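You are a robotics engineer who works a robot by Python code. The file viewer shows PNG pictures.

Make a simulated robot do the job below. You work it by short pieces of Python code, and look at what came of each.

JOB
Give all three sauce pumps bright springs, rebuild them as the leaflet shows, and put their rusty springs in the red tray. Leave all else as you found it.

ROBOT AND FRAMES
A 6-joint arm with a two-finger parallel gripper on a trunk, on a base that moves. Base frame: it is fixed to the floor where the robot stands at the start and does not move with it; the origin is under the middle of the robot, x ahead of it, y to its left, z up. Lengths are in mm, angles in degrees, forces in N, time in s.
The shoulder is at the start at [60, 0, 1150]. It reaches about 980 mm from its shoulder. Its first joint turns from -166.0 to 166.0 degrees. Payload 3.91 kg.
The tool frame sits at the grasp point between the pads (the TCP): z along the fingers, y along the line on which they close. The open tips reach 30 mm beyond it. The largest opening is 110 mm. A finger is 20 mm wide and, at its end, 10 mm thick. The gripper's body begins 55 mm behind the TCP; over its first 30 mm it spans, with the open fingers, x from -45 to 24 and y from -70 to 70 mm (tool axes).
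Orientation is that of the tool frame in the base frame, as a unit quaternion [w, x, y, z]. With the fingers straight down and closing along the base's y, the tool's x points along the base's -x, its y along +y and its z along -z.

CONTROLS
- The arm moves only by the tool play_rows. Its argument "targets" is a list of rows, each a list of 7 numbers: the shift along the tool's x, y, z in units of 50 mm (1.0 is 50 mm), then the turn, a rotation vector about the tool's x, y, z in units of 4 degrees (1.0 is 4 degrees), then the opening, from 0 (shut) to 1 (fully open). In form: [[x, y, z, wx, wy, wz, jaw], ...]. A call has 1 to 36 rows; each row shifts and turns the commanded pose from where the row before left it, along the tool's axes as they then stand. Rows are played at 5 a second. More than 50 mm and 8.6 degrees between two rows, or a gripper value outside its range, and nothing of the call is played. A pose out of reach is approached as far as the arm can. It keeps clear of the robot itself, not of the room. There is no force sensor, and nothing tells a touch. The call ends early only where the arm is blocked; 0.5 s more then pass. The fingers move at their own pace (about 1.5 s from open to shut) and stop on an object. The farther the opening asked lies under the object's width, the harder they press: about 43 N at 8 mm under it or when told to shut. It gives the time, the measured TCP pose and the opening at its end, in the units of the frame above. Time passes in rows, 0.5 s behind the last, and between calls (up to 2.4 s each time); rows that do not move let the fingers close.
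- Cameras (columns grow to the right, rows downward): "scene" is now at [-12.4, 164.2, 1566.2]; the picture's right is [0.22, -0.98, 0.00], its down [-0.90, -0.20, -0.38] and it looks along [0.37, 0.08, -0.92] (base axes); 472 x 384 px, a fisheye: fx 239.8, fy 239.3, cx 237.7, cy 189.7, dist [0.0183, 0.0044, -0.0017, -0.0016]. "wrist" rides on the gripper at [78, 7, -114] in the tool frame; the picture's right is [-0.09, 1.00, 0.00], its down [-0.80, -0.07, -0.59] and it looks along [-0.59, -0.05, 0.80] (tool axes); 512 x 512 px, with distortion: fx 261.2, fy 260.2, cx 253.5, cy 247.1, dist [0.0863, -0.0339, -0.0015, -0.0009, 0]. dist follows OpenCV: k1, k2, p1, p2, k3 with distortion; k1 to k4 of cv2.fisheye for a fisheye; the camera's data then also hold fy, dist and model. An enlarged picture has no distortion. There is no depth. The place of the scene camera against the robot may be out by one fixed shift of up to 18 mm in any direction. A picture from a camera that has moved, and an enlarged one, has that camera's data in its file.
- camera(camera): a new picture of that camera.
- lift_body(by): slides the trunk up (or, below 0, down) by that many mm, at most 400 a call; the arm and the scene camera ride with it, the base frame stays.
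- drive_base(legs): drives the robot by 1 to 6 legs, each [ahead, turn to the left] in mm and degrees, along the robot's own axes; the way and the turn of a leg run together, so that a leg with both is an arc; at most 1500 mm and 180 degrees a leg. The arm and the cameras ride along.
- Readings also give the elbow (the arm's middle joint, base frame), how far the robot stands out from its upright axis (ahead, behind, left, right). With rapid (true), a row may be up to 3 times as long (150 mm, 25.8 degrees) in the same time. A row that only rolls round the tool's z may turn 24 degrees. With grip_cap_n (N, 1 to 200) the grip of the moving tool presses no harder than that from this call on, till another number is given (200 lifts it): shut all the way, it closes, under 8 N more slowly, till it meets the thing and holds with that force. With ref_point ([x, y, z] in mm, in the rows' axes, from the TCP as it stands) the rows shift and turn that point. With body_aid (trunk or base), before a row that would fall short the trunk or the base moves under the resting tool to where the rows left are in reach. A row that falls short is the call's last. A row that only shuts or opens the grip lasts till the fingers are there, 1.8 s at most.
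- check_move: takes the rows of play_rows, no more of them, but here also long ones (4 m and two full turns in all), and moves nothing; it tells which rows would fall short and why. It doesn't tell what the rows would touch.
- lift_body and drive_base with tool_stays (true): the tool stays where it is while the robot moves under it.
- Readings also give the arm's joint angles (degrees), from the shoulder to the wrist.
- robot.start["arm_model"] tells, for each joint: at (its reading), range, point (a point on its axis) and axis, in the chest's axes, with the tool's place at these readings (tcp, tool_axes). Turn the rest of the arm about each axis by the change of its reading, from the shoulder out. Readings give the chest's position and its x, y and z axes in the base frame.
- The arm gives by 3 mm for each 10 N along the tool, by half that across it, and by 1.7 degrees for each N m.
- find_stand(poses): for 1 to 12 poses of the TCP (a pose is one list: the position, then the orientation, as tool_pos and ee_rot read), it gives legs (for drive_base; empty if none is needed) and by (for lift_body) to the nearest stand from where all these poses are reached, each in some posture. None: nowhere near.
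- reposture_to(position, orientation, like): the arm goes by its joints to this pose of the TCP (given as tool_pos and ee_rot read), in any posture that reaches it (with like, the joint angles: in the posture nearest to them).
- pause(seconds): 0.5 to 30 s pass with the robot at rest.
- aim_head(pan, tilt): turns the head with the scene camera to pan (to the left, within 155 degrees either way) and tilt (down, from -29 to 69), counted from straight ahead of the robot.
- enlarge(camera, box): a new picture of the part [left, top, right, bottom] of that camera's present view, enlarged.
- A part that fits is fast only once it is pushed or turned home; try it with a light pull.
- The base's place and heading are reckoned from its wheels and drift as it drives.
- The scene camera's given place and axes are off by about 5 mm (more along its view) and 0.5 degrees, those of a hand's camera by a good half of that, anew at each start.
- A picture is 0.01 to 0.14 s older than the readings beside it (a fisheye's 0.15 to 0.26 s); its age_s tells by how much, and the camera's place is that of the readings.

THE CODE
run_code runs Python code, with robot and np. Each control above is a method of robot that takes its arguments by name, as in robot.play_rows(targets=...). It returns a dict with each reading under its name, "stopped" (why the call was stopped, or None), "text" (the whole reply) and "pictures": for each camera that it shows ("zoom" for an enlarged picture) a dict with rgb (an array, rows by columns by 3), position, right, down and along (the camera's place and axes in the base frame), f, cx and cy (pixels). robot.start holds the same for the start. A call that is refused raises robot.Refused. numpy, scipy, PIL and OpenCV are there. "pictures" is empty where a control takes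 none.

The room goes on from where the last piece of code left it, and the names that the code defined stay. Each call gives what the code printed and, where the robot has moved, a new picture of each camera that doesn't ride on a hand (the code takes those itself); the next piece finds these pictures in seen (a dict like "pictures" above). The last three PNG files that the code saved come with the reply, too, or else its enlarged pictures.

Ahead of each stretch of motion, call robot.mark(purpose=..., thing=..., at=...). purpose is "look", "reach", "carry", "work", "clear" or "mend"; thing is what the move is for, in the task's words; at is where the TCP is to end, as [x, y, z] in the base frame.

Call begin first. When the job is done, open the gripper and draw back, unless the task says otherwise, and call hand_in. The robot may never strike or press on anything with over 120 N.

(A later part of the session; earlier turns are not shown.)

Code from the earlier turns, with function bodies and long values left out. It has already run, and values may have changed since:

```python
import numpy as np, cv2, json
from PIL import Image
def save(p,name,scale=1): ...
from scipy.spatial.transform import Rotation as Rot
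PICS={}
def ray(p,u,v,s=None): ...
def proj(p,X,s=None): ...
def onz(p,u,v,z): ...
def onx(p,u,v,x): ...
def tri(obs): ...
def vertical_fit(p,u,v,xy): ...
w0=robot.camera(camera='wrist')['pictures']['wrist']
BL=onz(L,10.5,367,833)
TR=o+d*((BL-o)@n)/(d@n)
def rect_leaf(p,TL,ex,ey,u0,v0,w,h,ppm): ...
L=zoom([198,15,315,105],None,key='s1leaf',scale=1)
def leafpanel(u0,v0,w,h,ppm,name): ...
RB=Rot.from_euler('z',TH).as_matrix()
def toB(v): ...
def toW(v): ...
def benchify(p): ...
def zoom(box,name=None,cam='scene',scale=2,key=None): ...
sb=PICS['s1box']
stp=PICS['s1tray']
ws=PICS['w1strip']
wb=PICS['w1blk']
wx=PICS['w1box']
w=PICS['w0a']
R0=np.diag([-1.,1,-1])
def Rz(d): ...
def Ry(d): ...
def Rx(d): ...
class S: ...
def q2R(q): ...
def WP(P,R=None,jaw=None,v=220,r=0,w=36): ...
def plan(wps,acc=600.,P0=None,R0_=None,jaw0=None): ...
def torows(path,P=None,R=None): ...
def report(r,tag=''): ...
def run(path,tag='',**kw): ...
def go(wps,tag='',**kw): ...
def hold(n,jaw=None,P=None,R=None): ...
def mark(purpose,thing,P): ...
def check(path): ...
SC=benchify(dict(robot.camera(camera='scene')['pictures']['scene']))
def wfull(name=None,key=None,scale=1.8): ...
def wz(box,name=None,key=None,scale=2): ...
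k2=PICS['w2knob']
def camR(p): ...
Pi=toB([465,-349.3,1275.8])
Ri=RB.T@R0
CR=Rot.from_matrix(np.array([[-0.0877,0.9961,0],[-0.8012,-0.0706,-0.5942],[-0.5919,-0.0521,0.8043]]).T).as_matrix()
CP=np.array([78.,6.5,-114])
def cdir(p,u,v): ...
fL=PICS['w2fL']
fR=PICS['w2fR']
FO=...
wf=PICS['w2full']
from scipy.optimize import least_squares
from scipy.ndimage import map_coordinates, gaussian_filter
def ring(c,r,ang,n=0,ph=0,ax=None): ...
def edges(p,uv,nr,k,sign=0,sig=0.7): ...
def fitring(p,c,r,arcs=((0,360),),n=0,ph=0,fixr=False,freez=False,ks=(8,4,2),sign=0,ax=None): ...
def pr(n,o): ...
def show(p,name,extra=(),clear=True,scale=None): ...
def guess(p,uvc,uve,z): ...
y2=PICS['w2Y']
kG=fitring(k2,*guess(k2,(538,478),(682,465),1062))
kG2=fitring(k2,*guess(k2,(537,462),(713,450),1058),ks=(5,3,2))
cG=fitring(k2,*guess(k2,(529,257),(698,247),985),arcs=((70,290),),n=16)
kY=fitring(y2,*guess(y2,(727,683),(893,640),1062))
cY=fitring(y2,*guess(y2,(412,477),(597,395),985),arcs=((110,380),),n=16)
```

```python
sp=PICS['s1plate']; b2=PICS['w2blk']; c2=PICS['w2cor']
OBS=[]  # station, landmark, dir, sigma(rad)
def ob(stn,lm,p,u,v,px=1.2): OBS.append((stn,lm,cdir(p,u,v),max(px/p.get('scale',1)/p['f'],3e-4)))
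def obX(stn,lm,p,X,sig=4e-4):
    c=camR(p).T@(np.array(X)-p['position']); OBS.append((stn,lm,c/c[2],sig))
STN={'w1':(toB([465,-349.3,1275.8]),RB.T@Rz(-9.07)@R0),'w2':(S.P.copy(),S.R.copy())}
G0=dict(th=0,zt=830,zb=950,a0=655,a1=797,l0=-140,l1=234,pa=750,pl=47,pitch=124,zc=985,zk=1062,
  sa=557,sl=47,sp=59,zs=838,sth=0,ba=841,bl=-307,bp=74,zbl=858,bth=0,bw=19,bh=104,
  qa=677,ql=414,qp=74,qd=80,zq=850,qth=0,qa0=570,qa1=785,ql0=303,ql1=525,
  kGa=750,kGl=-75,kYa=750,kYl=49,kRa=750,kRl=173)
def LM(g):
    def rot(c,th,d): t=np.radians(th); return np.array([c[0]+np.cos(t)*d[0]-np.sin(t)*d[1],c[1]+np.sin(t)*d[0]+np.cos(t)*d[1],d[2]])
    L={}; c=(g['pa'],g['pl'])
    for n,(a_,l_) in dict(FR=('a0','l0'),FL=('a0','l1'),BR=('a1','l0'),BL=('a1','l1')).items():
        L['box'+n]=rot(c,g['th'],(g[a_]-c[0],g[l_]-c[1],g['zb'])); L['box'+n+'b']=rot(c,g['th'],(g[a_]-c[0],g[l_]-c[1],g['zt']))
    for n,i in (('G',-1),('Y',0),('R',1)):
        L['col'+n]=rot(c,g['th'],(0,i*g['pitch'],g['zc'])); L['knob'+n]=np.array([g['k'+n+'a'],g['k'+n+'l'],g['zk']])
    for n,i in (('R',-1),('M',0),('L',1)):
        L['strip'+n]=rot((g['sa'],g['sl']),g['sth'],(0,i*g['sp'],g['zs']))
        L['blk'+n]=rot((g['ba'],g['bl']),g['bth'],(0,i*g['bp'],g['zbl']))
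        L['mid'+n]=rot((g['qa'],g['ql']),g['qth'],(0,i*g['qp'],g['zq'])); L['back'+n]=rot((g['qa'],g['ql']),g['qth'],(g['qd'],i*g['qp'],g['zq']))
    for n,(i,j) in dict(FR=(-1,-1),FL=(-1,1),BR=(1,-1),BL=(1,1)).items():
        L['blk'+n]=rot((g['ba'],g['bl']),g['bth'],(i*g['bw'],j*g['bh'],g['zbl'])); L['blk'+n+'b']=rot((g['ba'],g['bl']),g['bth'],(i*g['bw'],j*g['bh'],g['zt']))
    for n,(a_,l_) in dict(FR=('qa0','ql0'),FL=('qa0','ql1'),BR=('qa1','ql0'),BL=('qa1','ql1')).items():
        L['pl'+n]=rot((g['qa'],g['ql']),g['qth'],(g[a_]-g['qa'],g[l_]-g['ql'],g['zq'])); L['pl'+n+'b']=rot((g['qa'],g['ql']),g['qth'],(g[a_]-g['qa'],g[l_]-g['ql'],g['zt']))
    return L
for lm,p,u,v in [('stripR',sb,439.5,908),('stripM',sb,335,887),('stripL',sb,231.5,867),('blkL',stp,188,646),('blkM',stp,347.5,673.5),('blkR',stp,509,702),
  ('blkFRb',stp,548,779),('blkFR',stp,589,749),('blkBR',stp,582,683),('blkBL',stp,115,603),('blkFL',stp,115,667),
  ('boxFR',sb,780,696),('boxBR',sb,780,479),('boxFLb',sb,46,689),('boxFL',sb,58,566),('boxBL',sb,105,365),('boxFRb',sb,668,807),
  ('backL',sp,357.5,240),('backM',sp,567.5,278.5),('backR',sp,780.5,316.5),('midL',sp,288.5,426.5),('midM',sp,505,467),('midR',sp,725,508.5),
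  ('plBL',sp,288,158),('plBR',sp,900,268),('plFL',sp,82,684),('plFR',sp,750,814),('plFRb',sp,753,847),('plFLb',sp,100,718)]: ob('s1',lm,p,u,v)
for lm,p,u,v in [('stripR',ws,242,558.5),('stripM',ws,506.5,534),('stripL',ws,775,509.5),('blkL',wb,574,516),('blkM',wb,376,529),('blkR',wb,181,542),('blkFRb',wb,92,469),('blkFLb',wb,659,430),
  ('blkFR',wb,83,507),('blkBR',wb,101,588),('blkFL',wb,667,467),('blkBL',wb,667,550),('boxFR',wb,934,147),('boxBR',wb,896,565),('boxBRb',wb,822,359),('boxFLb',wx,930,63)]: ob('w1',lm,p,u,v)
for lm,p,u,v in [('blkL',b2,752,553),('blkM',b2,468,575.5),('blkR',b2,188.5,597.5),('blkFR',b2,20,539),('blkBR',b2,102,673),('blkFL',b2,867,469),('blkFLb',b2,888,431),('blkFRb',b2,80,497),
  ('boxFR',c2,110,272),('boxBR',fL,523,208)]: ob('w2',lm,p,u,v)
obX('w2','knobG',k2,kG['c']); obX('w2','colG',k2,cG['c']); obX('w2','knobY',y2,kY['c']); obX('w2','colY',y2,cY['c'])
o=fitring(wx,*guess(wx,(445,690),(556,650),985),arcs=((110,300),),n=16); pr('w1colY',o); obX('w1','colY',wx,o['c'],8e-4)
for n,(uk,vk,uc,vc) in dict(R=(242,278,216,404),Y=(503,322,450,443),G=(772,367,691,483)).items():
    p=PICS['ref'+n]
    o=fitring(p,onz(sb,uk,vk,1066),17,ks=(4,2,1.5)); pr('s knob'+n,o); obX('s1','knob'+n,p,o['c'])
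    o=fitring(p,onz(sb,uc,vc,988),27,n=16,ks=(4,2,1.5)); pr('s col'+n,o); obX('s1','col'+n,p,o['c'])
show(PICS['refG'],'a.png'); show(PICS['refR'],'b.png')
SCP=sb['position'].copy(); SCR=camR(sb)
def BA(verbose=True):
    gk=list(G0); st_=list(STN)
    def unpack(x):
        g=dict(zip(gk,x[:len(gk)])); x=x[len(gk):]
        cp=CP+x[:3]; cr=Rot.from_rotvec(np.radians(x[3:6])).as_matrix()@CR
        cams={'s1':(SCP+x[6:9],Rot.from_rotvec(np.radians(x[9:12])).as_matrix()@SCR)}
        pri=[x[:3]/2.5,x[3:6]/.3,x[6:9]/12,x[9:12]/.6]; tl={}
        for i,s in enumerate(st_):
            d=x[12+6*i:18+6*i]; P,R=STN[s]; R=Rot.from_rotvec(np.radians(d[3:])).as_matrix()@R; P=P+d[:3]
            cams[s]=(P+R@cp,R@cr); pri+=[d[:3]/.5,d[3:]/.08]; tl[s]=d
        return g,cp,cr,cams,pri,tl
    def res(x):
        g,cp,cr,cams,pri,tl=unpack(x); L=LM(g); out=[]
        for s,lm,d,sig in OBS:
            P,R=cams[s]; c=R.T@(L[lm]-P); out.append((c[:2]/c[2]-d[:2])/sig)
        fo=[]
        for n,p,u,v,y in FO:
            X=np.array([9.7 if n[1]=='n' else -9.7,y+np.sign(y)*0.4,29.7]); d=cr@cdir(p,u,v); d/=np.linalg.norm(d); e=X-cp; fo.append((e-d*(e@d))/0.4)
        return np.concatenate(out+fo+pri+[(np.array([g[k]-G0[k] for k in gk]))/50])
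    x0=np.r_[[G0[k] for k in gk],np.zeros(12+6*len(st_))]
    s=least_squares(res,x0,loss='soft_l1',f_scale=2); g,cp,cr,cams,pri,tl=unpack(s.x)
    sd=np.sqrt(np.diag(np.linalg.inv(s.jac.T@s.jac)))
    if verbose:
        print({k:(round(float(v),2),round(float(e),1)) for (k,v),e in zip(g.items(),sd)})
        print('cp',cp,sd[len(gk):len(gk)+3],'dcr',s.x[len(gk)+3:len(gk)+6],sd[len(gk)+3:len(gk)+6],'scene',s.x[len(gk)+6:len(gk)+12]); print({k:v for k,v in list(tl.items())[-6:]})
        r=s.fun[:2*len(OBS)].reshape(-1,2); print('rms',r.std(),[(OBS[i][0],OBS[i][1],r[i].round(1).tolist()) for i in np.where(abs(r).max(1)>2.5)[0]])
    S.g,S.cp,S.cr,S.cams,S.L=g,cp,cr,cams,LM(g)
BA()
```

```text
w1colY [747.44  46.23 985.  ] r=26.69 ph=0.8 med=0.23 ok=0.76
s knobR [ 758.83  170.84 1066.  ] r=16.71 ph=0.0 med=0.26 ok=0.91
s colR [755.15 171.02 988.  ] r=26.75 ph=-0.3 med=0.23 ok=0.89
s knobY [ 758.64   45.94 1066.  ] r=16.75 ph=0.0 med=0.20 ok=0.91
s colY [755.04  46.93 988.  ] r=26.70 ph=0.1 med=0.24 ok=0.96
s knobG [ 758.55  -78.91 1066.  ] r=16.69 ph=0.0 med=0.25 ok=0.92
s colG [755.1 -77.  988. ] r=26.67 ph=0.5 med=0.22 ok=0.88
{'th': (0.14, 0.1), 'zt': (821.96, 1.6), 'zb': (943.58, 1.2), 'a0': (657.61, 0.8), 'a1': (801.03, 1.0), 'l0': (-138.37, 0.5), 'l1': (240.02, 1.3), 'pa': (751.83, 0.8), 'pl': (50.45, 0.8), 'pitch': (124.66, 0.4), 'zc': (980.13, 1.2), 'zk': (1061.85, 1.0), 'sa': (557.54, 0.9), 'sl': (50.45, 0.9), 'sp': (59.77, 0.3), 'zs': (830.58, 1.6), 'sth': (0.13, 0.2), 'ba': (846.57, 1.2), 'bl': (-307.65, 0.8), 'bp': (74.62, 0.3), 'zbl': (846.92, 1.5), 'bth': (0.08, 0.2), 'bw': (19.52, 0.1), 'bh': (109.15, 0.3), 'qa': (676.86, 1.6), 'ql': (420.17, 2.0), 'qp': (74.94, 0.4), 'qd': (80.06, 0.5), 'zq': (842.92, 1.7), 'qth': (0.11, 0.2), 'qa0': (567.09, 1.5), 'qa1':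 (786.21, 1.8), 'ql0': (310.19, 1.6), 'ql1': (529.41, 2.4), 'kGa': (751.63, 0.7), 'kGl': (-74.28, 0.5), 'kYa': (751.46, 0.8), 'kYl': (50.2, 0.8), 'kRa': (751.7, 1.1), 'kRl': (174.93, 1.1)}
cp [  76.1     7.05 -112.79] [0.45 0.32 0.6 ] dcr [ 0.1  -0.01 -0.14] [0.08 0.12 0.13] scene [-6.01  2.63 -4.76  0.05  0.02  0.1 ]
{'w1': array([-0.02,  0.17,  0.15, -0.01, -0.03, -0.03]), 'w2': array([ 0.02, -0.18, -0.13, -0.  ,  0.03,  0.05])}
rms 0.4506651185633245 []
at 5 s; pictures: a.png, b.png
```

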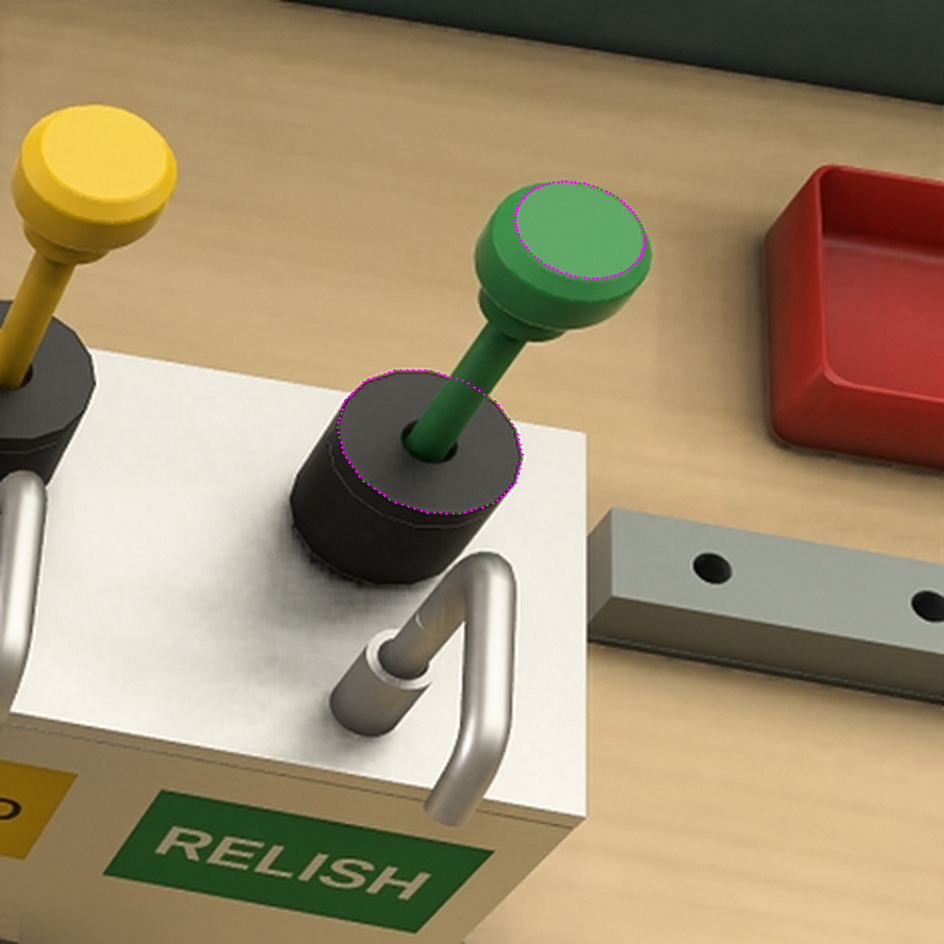

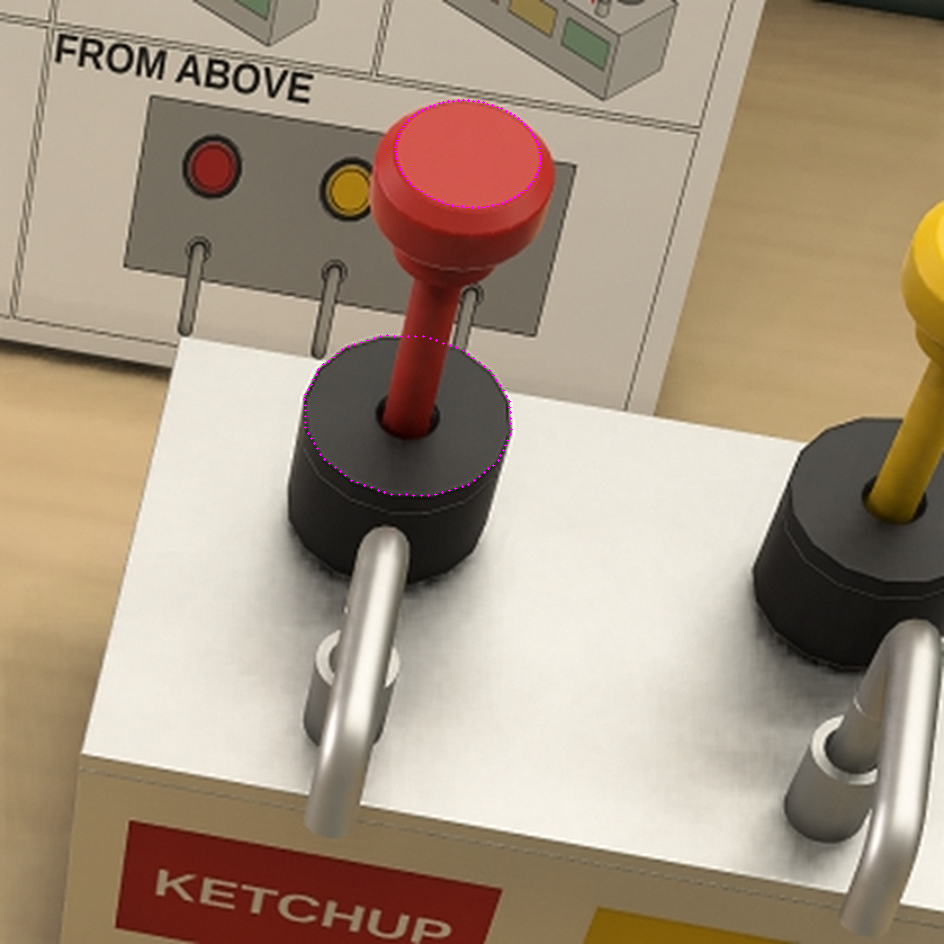

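```python
PRI=dict(pitch=(125,.1),qp=(75,.1),bp=(75,.1),sp=(60,.1),qd=(80,.1))
import inspect
def BA(verbose=True):
    gk=list(G0); st_=list(STN)
    def unpack(x):
        g=dict(zip(gk,x[:len(gk)])); x=x[len(gk):]
        cp=CP+x[:3]; cr=Rot.from_rotvec(np.radians(x[3:6])).as_matrix()@CR
        cams={'s1':(SCP+x[6:9],Rot.from_rotvec(np.radians(x[9:12])).as_matrix()@SCR)}
        pri=[x[:3]/2.5,x[3:6]/.3,x[6:9]/12,x[9:12]/.6,np.array([(g[k]-m)/s for k,(m,s) in PRI.items()])]; tl={}
        for i,s in enumerate(st_):
            d=x[12+6*i:18+6*i]; P,R=STN[s]; R=Rot.from_rotvec(np.radians(d[3:])).as_matrix()@R; P=P+d[:3]
            cams[s]=(P+R@cp,R@cr); pri+=[d[:3]/.5,d[3:]/.08]; tl[s]=d
        return g,cp,cr,cams,pri,tl
    def res(x):
        g,cp,cr,cams,pri,tl=unpack(x); L=LM(g); out=[]
        for s,lm,d,sig in OBS:
            P,R=cams[s]; c=R.T@(L[lm]-P); out.append((c[:2]/c[2]-d[:2])/sig)
        fo=[]
        for n,p,u,v,y in FO:
            X=np.array([9.7 if n[1]=='n' else -9.7,y+np.sign(y)*0.4,29.7]); d=cr@cdir(p,u,v); d/=np.linalg.norm(d); e=X-cp; fo.append((e-d*(e@d))/0.4)
        return np.concatenate(out+fo+pri+[(np.array([g[k]-G0[k] for k in gk]))/50])
    x0=np.r_[[G0[k] for k in gk],np.zeros(12+6*len(st_))]
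    s=least_squares(res,x0,loss='soft_l1',f_scale=2); g,cp,cr,cams,pri,tl=unpack(s.x)
    sd=np.sqrt(np.diag(np.linalg.inv(s.jac.T@s.jac)))
    if verbose:
        print({k:round(float(v),2) for (k,v),e in zip(g.items(),sd)})
        print('cp',cp,sd[len(gk):len(gk)+3],'dcr',s.x[len(gk)+3:len(gk)+6],sd[len(gk)+3:len(gk)+6],'scene',s.x[len(gk)+6:len(gk)+12]); print({k:v for k,v in list(tl.items())[-6:]})
        r=s.fun[:2*len(OBS)].reshape(-1,2); print('rms',r.std(),[(OBS[i][0],OBS[i][1],r[i].round(1).tolist()) for i in np.where(abs(r).max(1)>2.5)[0]])
    S.g,S.cp,S.cr,S.cams,S.L=g,cp,cr,cams,LM(g)
BA()
def setcam(p,P,R):
    p.setdefault('raw',(p['position'].copy(),camR(p))); p['position']=np.array(P); p['right'],p['down'],p['along']=R.T; return p
def fixw(p): return setcam(p,p['P']+p['R']@S.cp,p['R']@S.cr)
def fixs(p): return setcam(p,*S.cams['s1'])
for k,p in PICS.items():
    if k.startswith('s1') or k.startswith('ref') or k.startswith('s2'): fixs(p)
    elif k.startswith('w1'): setcam(p,*S.cams['w1'])
    elif k.startswith('w2'): setcam(p,*S.cams['w2'])
fixs(SC)
def wz(box,name=None,key=None,scale=2):
    p=zoom(box,name,'wrist',scale,key); p['P']=S.P.copy(); p['R']=S.R.copy(); return fixw(p)
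def sz(box,name=None,key=None,scale=2): return fixs(zoom(box,name,'scene',scale,key))
def szat(X,half=30,name=None,key=None):
    u,v=proj(SC,X,1)[0]; return sz([u-half,v-half,u+half,v+half],name,key)
def wzat(X,half=45,name=None,key=None):
    W_=dict(w0); W_.pop('raw',None); W_['position']=S.P+S.R@S.cp; W_['right'],W_['down'],W_['along']=(S.R@S.cr).T
    u,v=proj(W_,X,1)[0]; u=np.clip(u,half,511-half); v=np.clip(v,half,511-half); return wz([u-half,v-half,u+half,v+half],name,key)
A360=np.arange(0,360,2.)
p=PICS['refG']; k=S.L['knobG']; c=S.L['colG']
def dz(X,d): return np.array(X,float)+[0,0,d]
show(p,'a.png',[ring(dz(k,-4),21,A360),ring(dz(k,-16),21,A360),ring(dz(k,-32),12,A360),ring(dz(c,-36),27,A360)],scale=2.5)
p=wx; k=S.L['knobY']; c=S.L['colY']
show(p,'b.png',[ring(dz(k,-4),21,A360),ring(dz(k,-16),21,A360),ring(dz(k,-32),12,A360),ring(dz(c,-36),27,A360),ring(c,8.5,A360)],scale=2.5)
```

```text
{'th': 0.14, 'zt': 820.73, 'zb': 942.7, 'a0': 657.76, 'a1': 801.51, 'l0': -138.38, 'l1': 240.82, 'pa': 752.22, 'pl': 50.92, 'pitch': 124.99, 'zc': 979.27, 'zk': 1061.16, 'sa': 557.52, 'sl': 50.91, 'sp': 59.98, 'zs': 829.28, 'sth': 0.12, 'ba': 847.22, 'bl': -308.1, 'bp': 74.95, 'zbl': 845.73, 'bth': 0.09, 'bw': 19.57, 'bh': 109.43, 'qa': 677.05, 'ql': 421.35, 'qp': 75.02, 'qd': 80.01, 'zq': 841.86, 'qth': 0.1, 'qa0': 567.03, 'qa1': 786.51, 'ql0': 311.18, 'ql1': 530.82, 'kGa': 752.05, 'kGl': -74.14, 'kYa': 751.87, 'kYl': 50.7, 'kRa': 752.08, 'kRl': 175.7}
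cp [  76.07    7.08 -112.81] [0.45 0.31 0.59] dcr [ 0.11 -0.   -0.14] [0.08 0.12 0.13] scene [-6.76  3.65 -4.27  0.03  0.03  0.1 ]
{'w1': array([-0.2 ,  0.02,  0.33, -0.02, -0.02, -0.03]), 'w2': array([ 0.21, -0.03, -0.32,  0.  ,  0.02,  0.05])}
rms 0.4619061110408133 []
at 5 s; pictures: a.png, b.png
```

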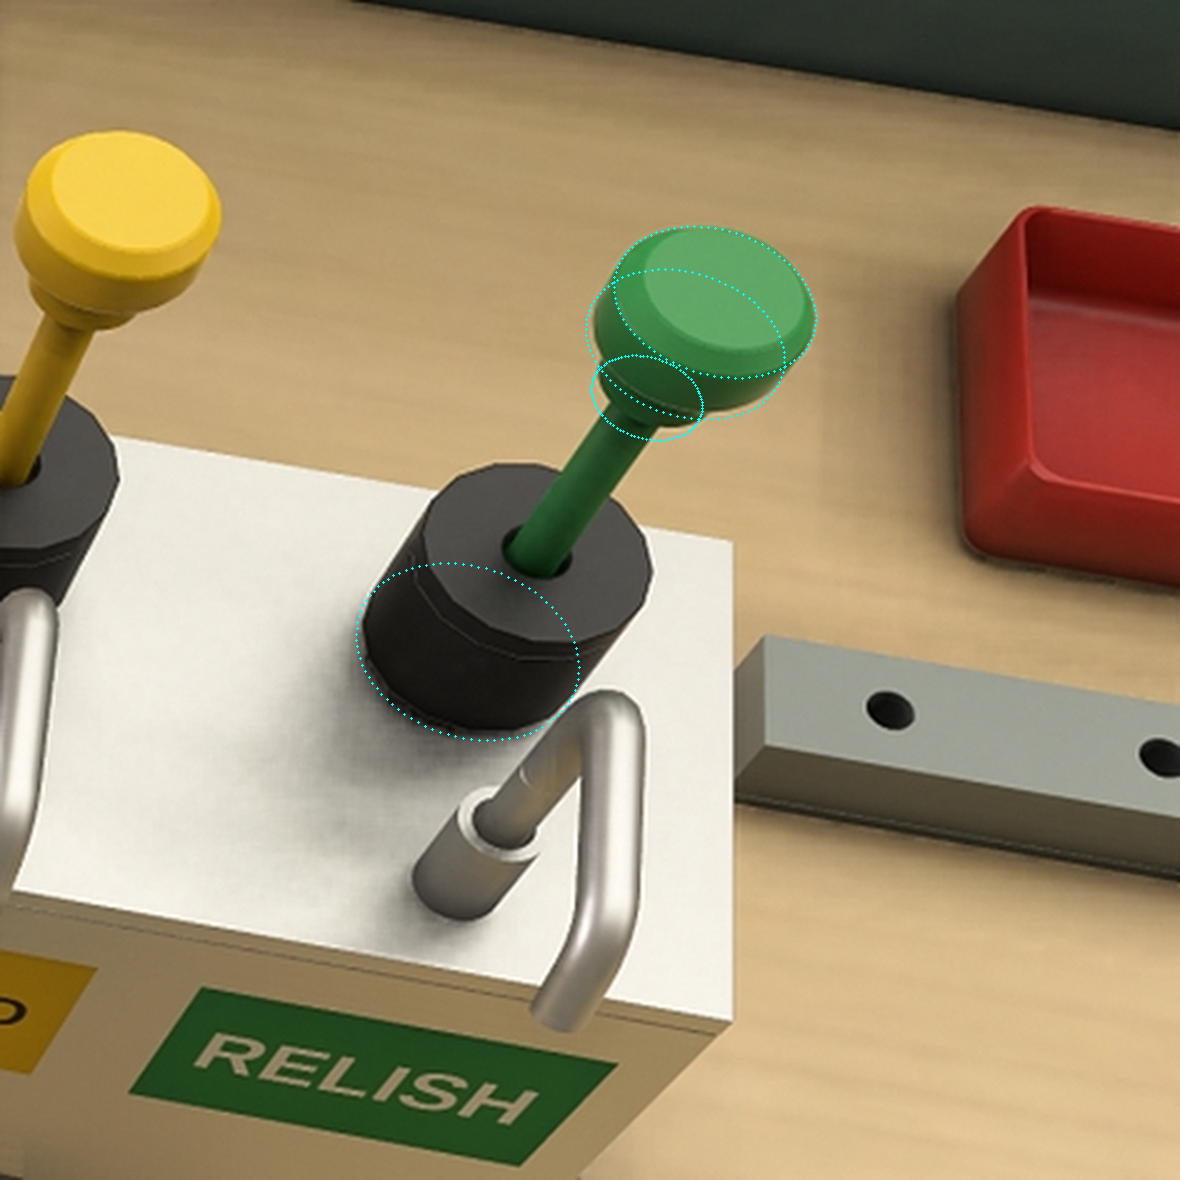

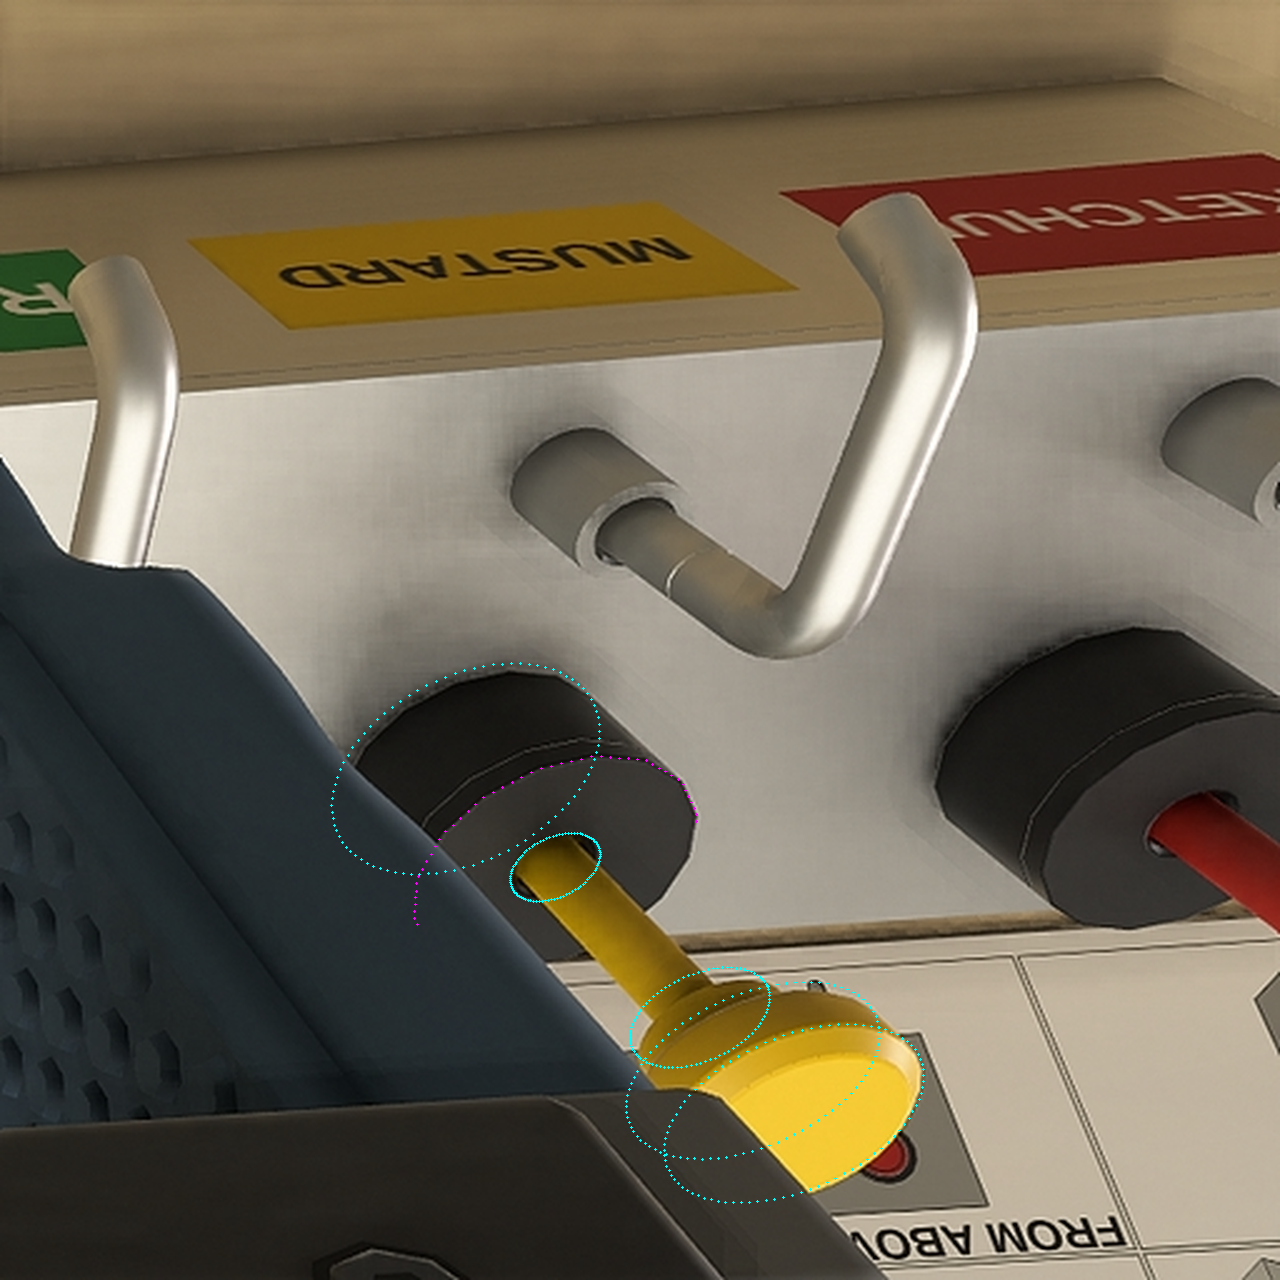

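```python
def boxpts(lo,hi,step=6):
    ax=[np.linspace(l,h,max(2,int((h-l)/step)+1)) for l,h in zip(lo,hi)]
    G=np.stack(np.meshgrid(*ax,indexing='ij'),-1).reshape(-1,3)
    m=np.zeros(len(G),bool)
    for i in range(3): m|=(G[:,i]==lo[i])|(G[:,i]==hi[i])
    return G[m]
def cylpts(r,z0,z1,step=8):
    zs=np.linspace(z0,z1,max(2,int(abs(z1-z0)/step)+1)); a=np.arange(0,360,15.)
    return np.concatenate([ring([0,0,z],r,a) for z in zs]+[ring([0,0,z],r/2,a) for z in (z0,z1)])
CAMB=S.cp+boxpts([-22,-22,-26],[22,22,1],5)@S.cr.T
BODY=np.concatenate([boxpts([-45,-71,-115],[27,71,-55]),cylpts(42,-115,-165),cylpts(58,-165,-260)])
def fingers(j): return np.concatenate([boxpts([-10,j/2,0],[10,j/2+10,30],4),boxpts([-11,j/2,-55],[11,j/2+16,0])]+[boxpts([-10,j/2,0],[10,j/2+10,30],4)*[1,-1,1],boxpts([-11,j/2,-55],[11,j/2+16,0])*[1,-1,1]])
h=PICS['s2hand']; show(h,'a.png',[S.P+CAMB@S.R.T,S.P+BODY@S.R.T,S.P+fingers(76)@S.R.T])
# spout, tray, wall
rg=PICS['refG']
print('socket',onz(rg,371,705,942.7))
def ony(p,u,v,l):
    o,d=ray(p,u,v); return o+d*(l-o[1])/d[1]
for n,(u,v) in dict(socktop=(399,663),bend=(487,572),bend2=(486,730),tip=(447,810)).items(): print(n,ony(rg,u,v,-74))
print('tray',onz(stp,232,556,821),onz(stp,546,606,821))
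for z in (858,861,864): print(z,onz(stp,270,509,z),onz(stp,602,563,z),onz(stp,268,349,z),onz(stp,582,399,z), 'w',onz(b2,178,896,z))
print('wall',onz(stp,745,369,821),'leaf',onz(fixs(L),0,0,821) if 0 else toB(BL),toB(TR))
```

```text
socket [683.55 -75.87 942.7 ]
socktop [682.36 -74.   964.55]
bend [ 674.85  -74.   1015.47]
bend2 [ 622.02  -74.   1016.74]
tip [610.25 -74.   996.44]
tray [ 933.82 -270.74  821.  ] [ 936.06 -425.71  821.  ]
858 [ 930.38 -266.98  858.  ] [ 931.45 -424.13  858.  ] [1038.63 -269.51  858.  ] [1038.89 -424.86  858.  ] w [ 932.49 -422.65  858.  ]
861 [ 927.19 -265.04  861.  ] [ 928.25 -421.52  861.  ] [1034.98 -267.56  861.  ] [1035.23 -422.25  861.  ] w [ 930.42 -419.83  861.  ]
864 [ 923.99 -263.11  864.  ] [ 925.05 -418.91  864.  ] [1031.32 -265.61  864.  ] [1031.57 -419.64  864.  ] w [ 928.35 -417.01  864.  ]
wall [1125.65 -545.33  821.  ] leaf [913.26 510.24 833.  ] [1064.07   90.8  1092.7 ]
at 5 s; pictures: a.png
```

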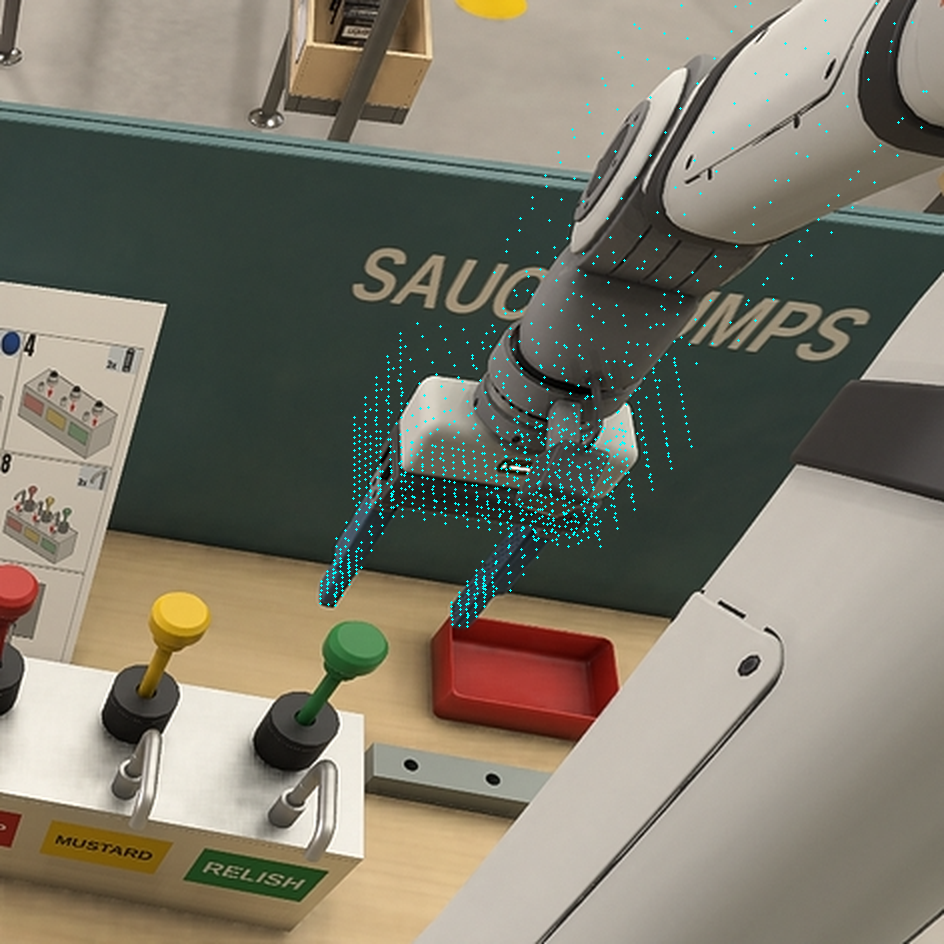

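```python
ZT,ZB=820.7,942.7
PUMP={'G':np.array([752.3,-74.1]),'Y':np.array([752.1,50.9]),'R':np.array([751.9,175.9])}
def sdbox(X,lo,hi):
    lo=np.array(lo,float);hi=np.array(hi,float); q=abs(X-(lo+hi)/2)-(hi-lo)/2
    return np.linalg.norm(np.maximum(q,0),axis=1)+np.minimum(q.max(1),0)
def sdcyl(X,c,r,z0,z1):
    q=np.stack([np.linalg.norm(X[:,:2]-np.array(c[:2]),axis=1)-r,abs(X[:,2]-(z0+z1)/2)-(z1-z0)/2],1)
    return np.linalg.norm(np.maximum(q,0),axis=1)+np.minimum(q.max(1),0)
def sdcap(X,a,b,r):
    a=np.array(a,float);b=np.array(b,float); t=np.clip((X-a)@(b-a)/((b-a)@(b-a)),0,1); return np.linalg.norm(X-a-t[:,None]*(b-a),axis=1)-r
ENV={'table':lambda X:sdbox(X,[490,-550,780],[1130,1500,ZT]),'box':lambda X:sdbox(X,[657.5,-138.5,ZT],[801.6,241,ZB]),
 'block':lambda X:sdbox(X,[827.5,-418,ZT],[867,-198.5,845.8]),'plate':lambda X:sdbox(X,[567,311,ZT],[787,531,842]),'strip':lambda X:sdbox(X,[542,-40,ZT],[573,141,829.3]),
 'wall':lambda X:sdbox(X,[1120,-560,ZT],[1160,1500,1250]),
 'leaflet':lambda X:np.maximum(np.maximum(((X-[915,0,821])@np.array([-.864,0,.503])),abs(X[:,1]-303)-218),X[:,2]-1095),
 'tray':lambda X:np.maximum(sdbox(X,[932,-425,ZT],[1041,-268,856.5]),-sdbox(X,[935,-422,ZT+3],[1038,-271,1000]))}
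def setcyl(n,c,r,z0,z1): ENV[n]=(lambda X,c=np.array(c),r=r,z0=z0,z1=z1: sdcyl(X,c,r,z0,z1))
for k,c in PUMP.items():
    l=c[1]
    ENV['spout'+k]=(lambda X,l=l: np.minimum.reduce([sdcap(X,[682,l,945],[682,l,1018],6.5),sdcap(X,[682,l,1018],[622,l,1017],7),sdcap(X,[622,l,1017],[610,l,997],7),sdcyl(X,[682.5,l],10.5,ZB,966)]))
    setcyl('knob'+k,c,21,1033,1061.2); setcyl('collar'+k,c,27,945,979.3); setcyl('rod'+k,c,6.2,960,1050); setcyl('barrel'+k,c,21,ZB,972)
for i,l in enumerate((346.3,421.3,496.3)): setcyl('spring%d'%i,[597,l],12,842,885)
def clear(path,held=None,skip=(),top=3):
    best={}; prev=(S.P,S.R,S.jaw); pj=S.jaw
    for n,(P,R,j) in enumerate(path):
        for f in (0.5,1):
            Pi=prev[0]+(P-prev[0])*f; Ri=prev[1]@Rot.from_rotvec(Rot.from_matrix(prev[1].T@R).as_rotvec()*f).as_matrix()
            parts={'body':BODY,'cam':CAMB,'fing':fingers(j if held is None else held[1])}
            if held is not None: parts['held']=held[0]
            for pn,pts in parts.items():
                X=Pi+pts@Ri.T
                for en,fn in ENV.items():
                    if en in skip or (pn,en) in skip: continue
                    d=fn(X).min()
                    if d<best.get((pn,en),(1e9,))[0]: best[(pn,en)]=(d,n)
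        prev=(P,R,j)
    o=sorted(best.items(),key=lambda t:t[1][0])[:top]
    print('rows',len(path),'clear:',[(k,round(v[0],1),v[1]) for k,v in o]); return o[0][1][0]
def P3(c,z): return np.array([c[0],c[1],z],float)
c=PUMP['G']
path=plan([WP(P3(c,1100),v=120,r=12),WP(P3(c,1072),v=90)]); clear(path,top=4)
mark('reach','green knob',P3(c,1072))
run(path+hold(1,0,*path[-1][:2]),'gripKnobG')
g0=wz([170,110,340,280],'a.png','knobG_grip')
```

```text
rows 3 clear: [(('fing', 'knobG'), np.float64(16.8), 1), (('fing', 'rodG'), np.float64(31.9), 2), (('fing', 'knobY'), np.float64(51.2), 2), (('fing', 'collarG'), np.float64(63.7), 2)]
gripKnobG t=7.0 cmd=[ 752.3  -74.1 1072. ] err=[ 1.04  1.21 -0.9 ] rot=[-0.01  0.11  0.25] grip=40.2 J=[10.9, 25.0, 0.0, 107.1, 0.0, 48.0, -10.9] chestz=1150.2 stopped=None
at 7 s; pictures: scene, a.png
```

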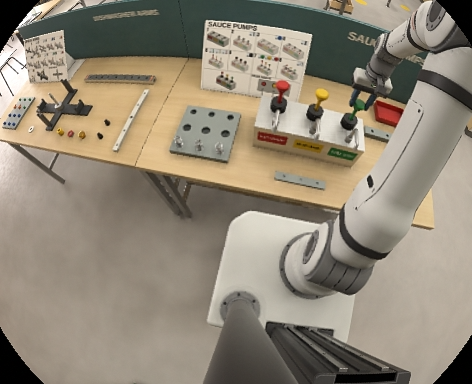

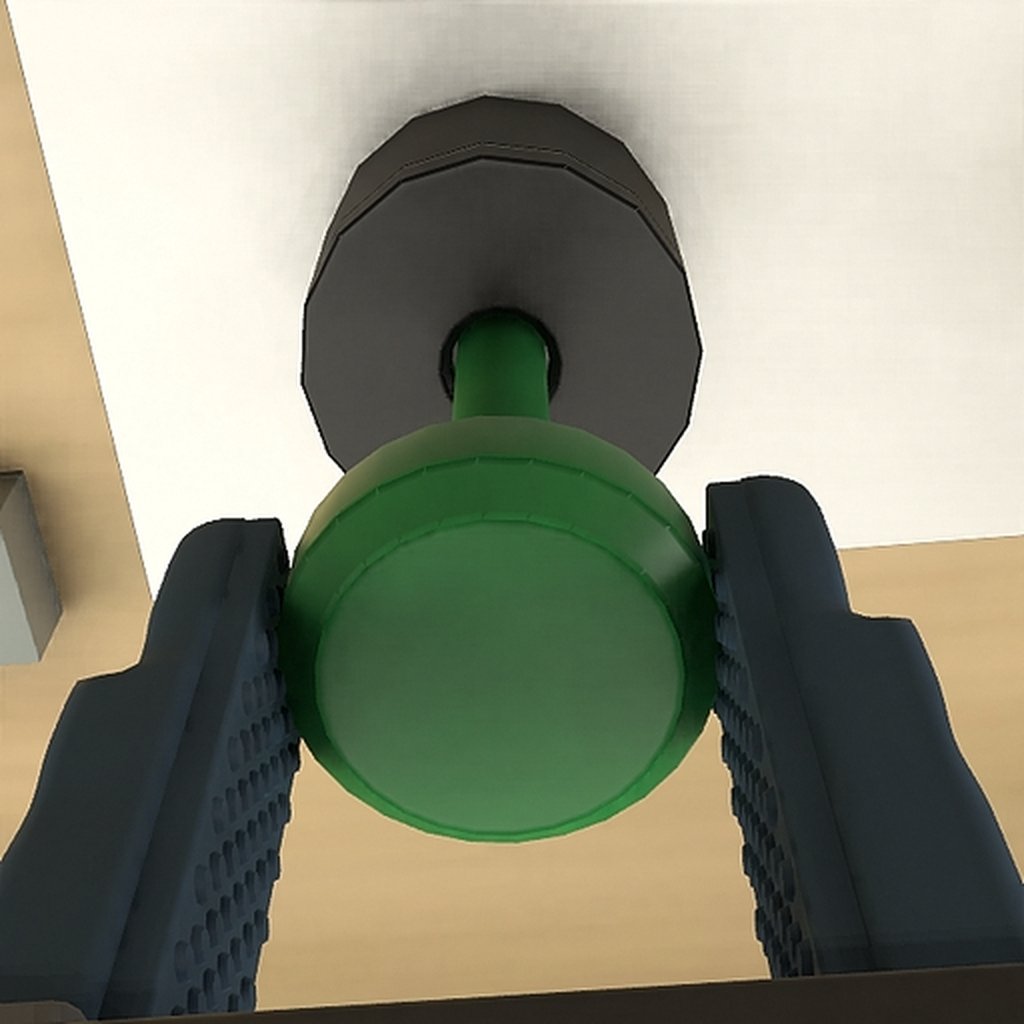

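```python
o=fitring(g0,P3(c,1061.2),16.5); pr('knob',o); o=fitring(g0,P3(c,979.3),27,arcs=((70,290),),n=16); pr('col',o)
mark('work','green knob',P3(c,1092))
go([WP(P3(c,1092),v=25)],'pull')
g1=wz([170,110,340,280],'a.png'); print(g1['raw'][0]-S.P)
szat(P3(c,1020),32,'b.png')
```

```text
knob [ 752.88  -74.18 1061.2 ] r=17.03 ph=0.0 med=0.46 ok=0.69
col [753.18 -74.39 979.3 ] r=26.81 ph=0.1 med=0.22 ok=0.97
pull t=8.3 cmd=[ 752.3  -74.1 1092. ] err=[-0.36 -0.13 -0.7 ] rot=[ 0.01 -0.11  0.37] grip=40.2 J=[11.0, 23.2, 0.0, 106.3, 0.1, 50.5, -11.0] chestz=1150.2 stopped=None
[-79.06   6.06 113.1 ]
at 8 s; pictures: scene, a.png, b.png
```

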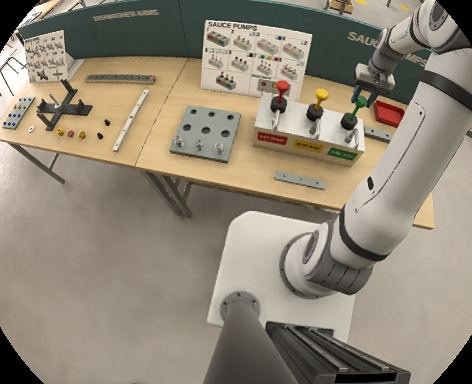

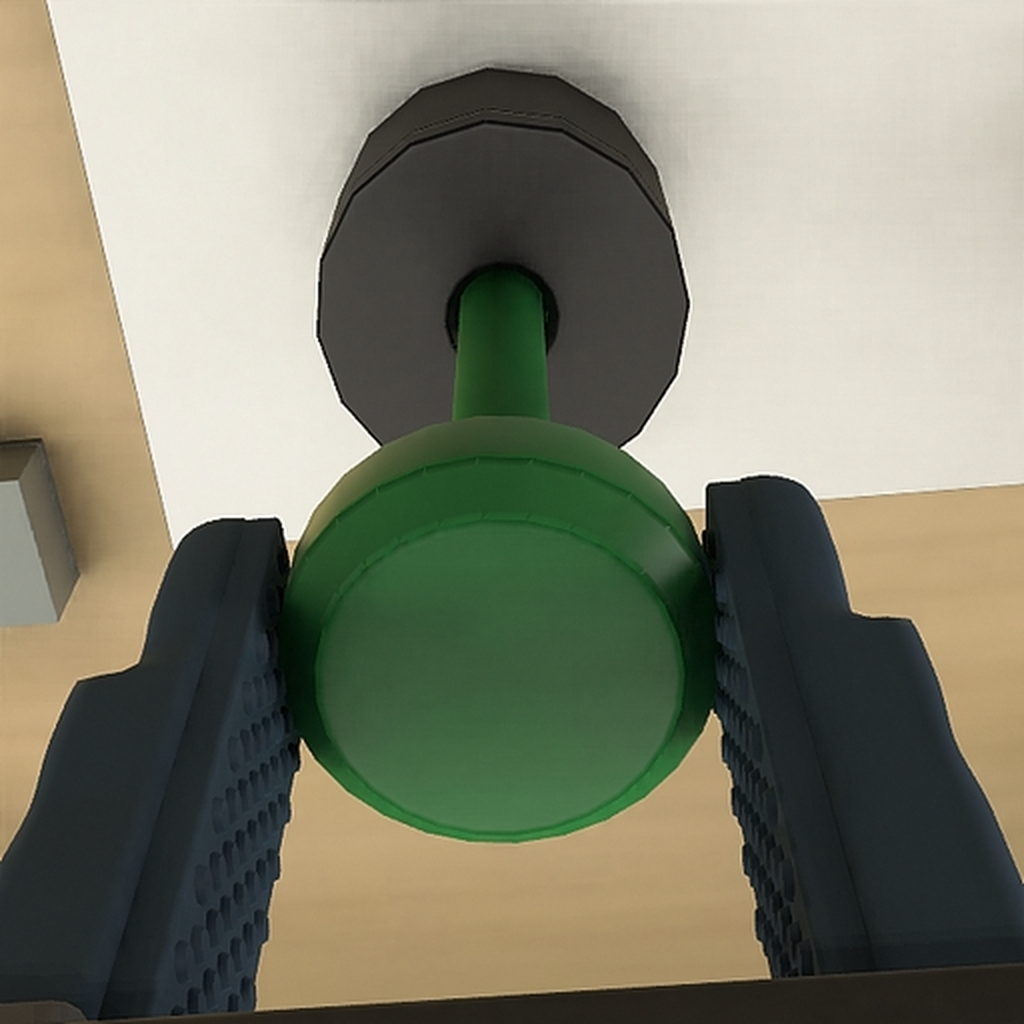

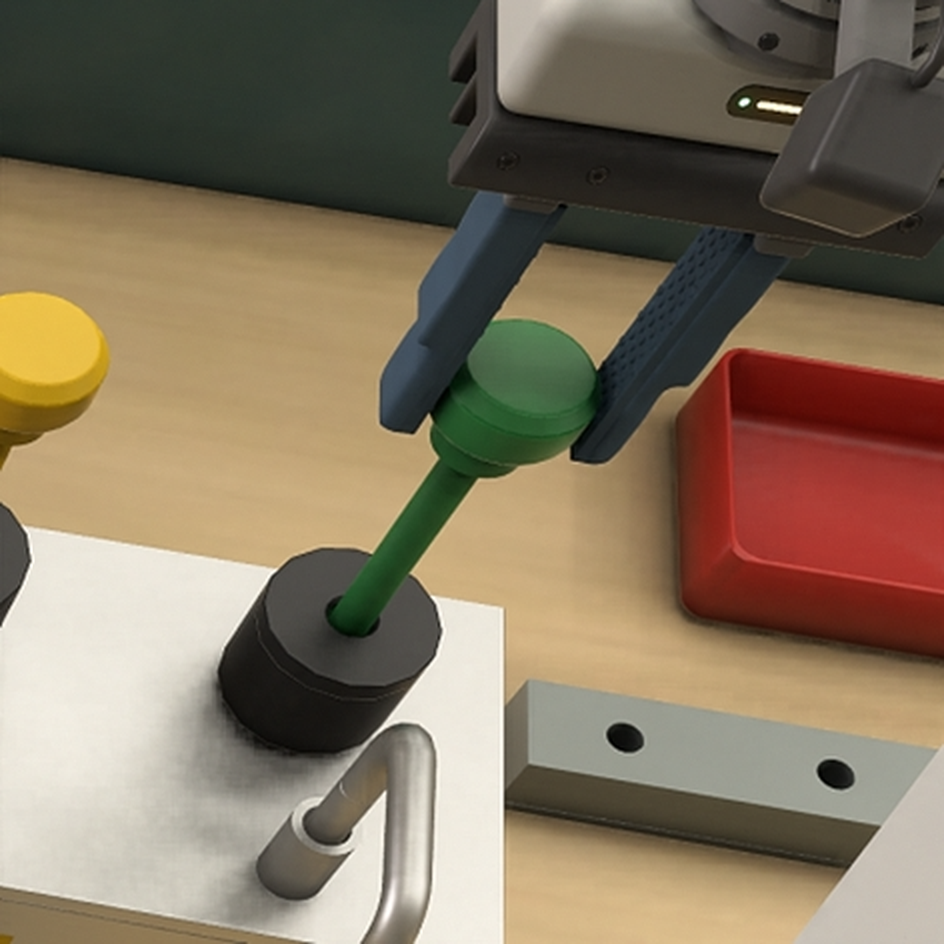

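```python
def dev(p,Xtrue,r,**kw):
    """how far the real tool stands from the commanded pose, from a ring of known place and size"""
    o=fitring(p,Xtrue,r,fixr=True,freez=True,**kw); return np.array(Xtrue)-o['c'],o
d,o=dev(g1,P3(c,979.3),26.81,arcs=((70,290),),n=16); print(d)
mark('work','green knob',P3(c,1122))
go([WP(P3(c,1122),v=25)],'pull')
g1=wz([170,110,340,280],'a.png'); print(g1['raw'][0]-S.P)
d,o=dev(g1,P3(c,979.3),26.81,arcs=((70,290),),n=16); print(d)
szat(P3(c,1030),32,'b.png')
```

```text
[-1.27  0.14 -0.24]
pull t=10.2 cmd=[ 752.3  -74.1 1122. ] err=[-0.67 -0.08 -0.  ] rot=[-0.01  0.11  0.25] grip=40.2 J=[11.0, 21.0, 0.0, 104.3, 0.0, 54.8, -11.0] chestz=1150.2 stopped=None
[-79.07   4.85 113.4 ]
[-1.42 -0.52 -0.1 ]
at 10 s; pictures: scene, a.png, b.png
```

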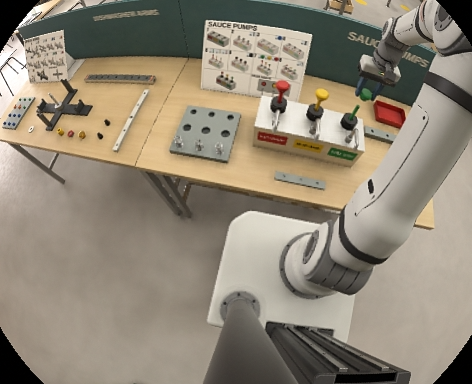

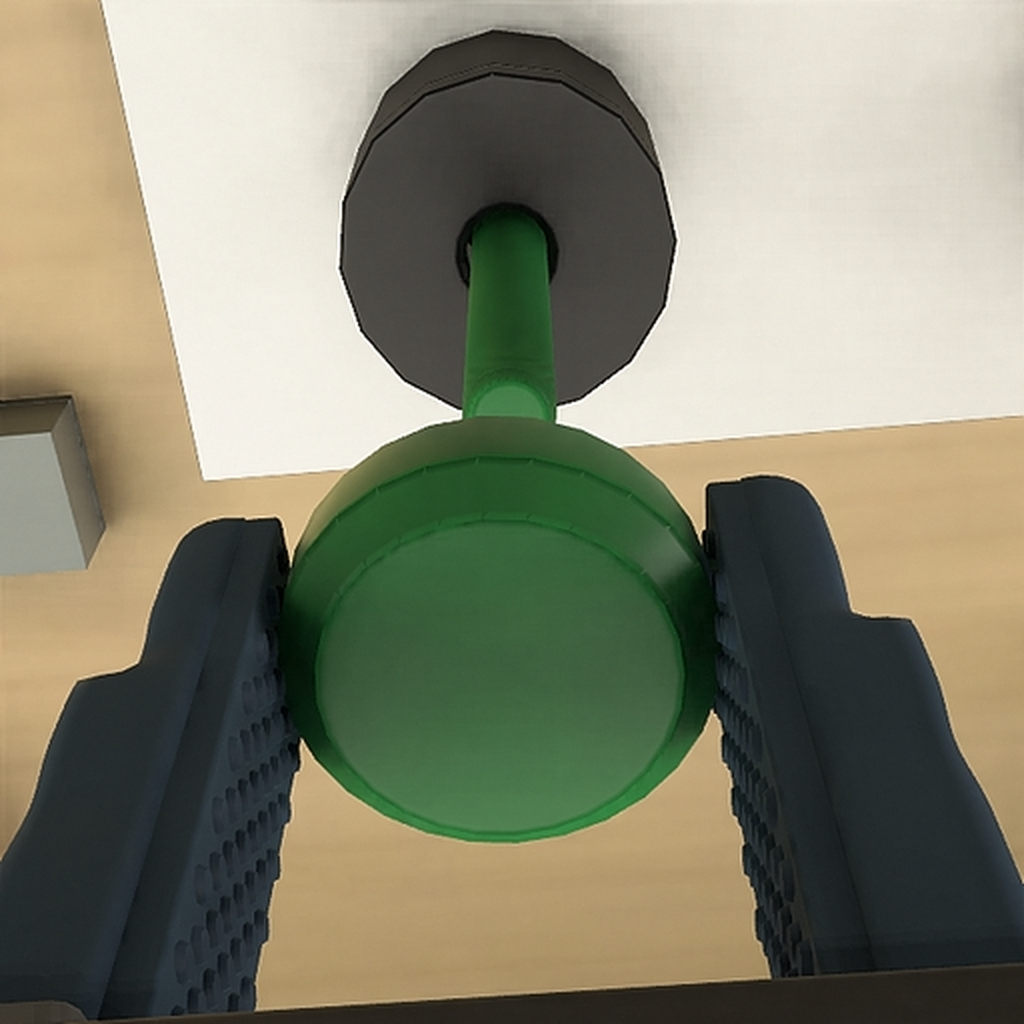

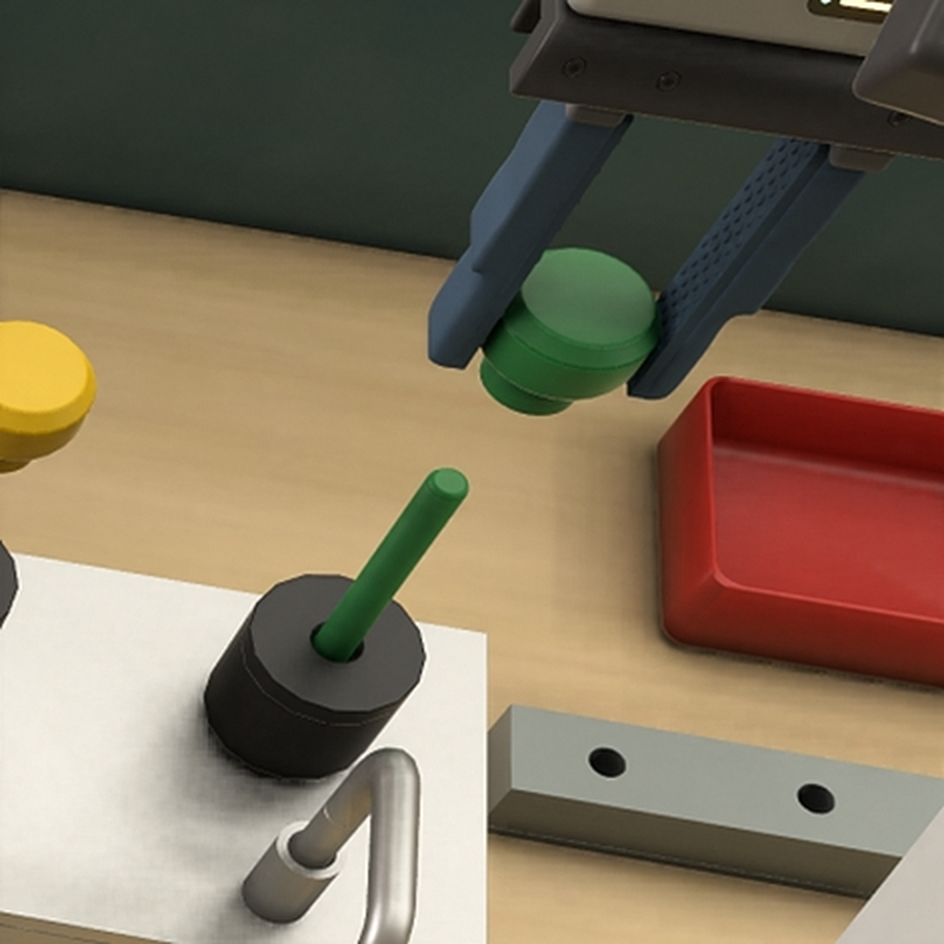

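```python
p=szat(P3(c,1030),32)
print(vertical_fit(p,449,485,c), vertical_fit(g1,511,414,c+[1.4,.5]))
PARK={'knobG':(640,-240),'collarG':(725,-240),'knobY':(545,-100),'collarY':(545,-185),'knobR':(545,190),'collarR':(545,270)}
del ENV['knobG']
KNOBH=np.concatenate([cylpts(21,11,25),cylpts(12.5,25,39)])
pk=PARK['knobG']
path=plan([WP([pk[0]+10,pk[1]+5,1122],r=110),WP(P3(pk,880),r=10),WP(P3(pk,ZT+39),v=45)]); clear(path,(KNOBH,41),skip=[('held','table'),('fing','table')],top=4)
for P,R,j in path: print(P)
```

```text
(array([ 751.85,  -75.08, 1043.85]), np.float64(1.075211616777741), np.float64(815.2379517396004)) (array([ 753.74,  -73.02, 1043.27]), np.float64(0.5770989206798705), np.float64(206.71586868170078))
rows 14 clear: [(('body', 'box'), np.float64(30.3), 10), (('held', 'rodG'), np.float64(33.0), 0), (('fing', 'rodG'), np.float64(42.0), 0), (('fing', 'box'), np.float64(63.9), 9)]
[ 742.35  -89.74 1122.  ]
[ 721.77 -122.12 1122.  ]
[ 699.63 -156.9  1121.25]
[ 680.82 -186.15 1113.79]
[ 665.98 -208.82 1098.34]
[ 655.09 -224.91 1074.9 ]
[ 648.17 -234.4  1043.47]
[ 645.13 -237.43 1004.19]
[ 643.4  -238.3   962.28]
[ 641.67 -239.17  920.38]
[ 640.35 -239.83  888.33]
[ 640.04 -239.98  876.11]
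[ 640.   -240.    867.53]
[ 640.  -240.   859.7]
at 10 s; pictures: 069_zoom.png
```

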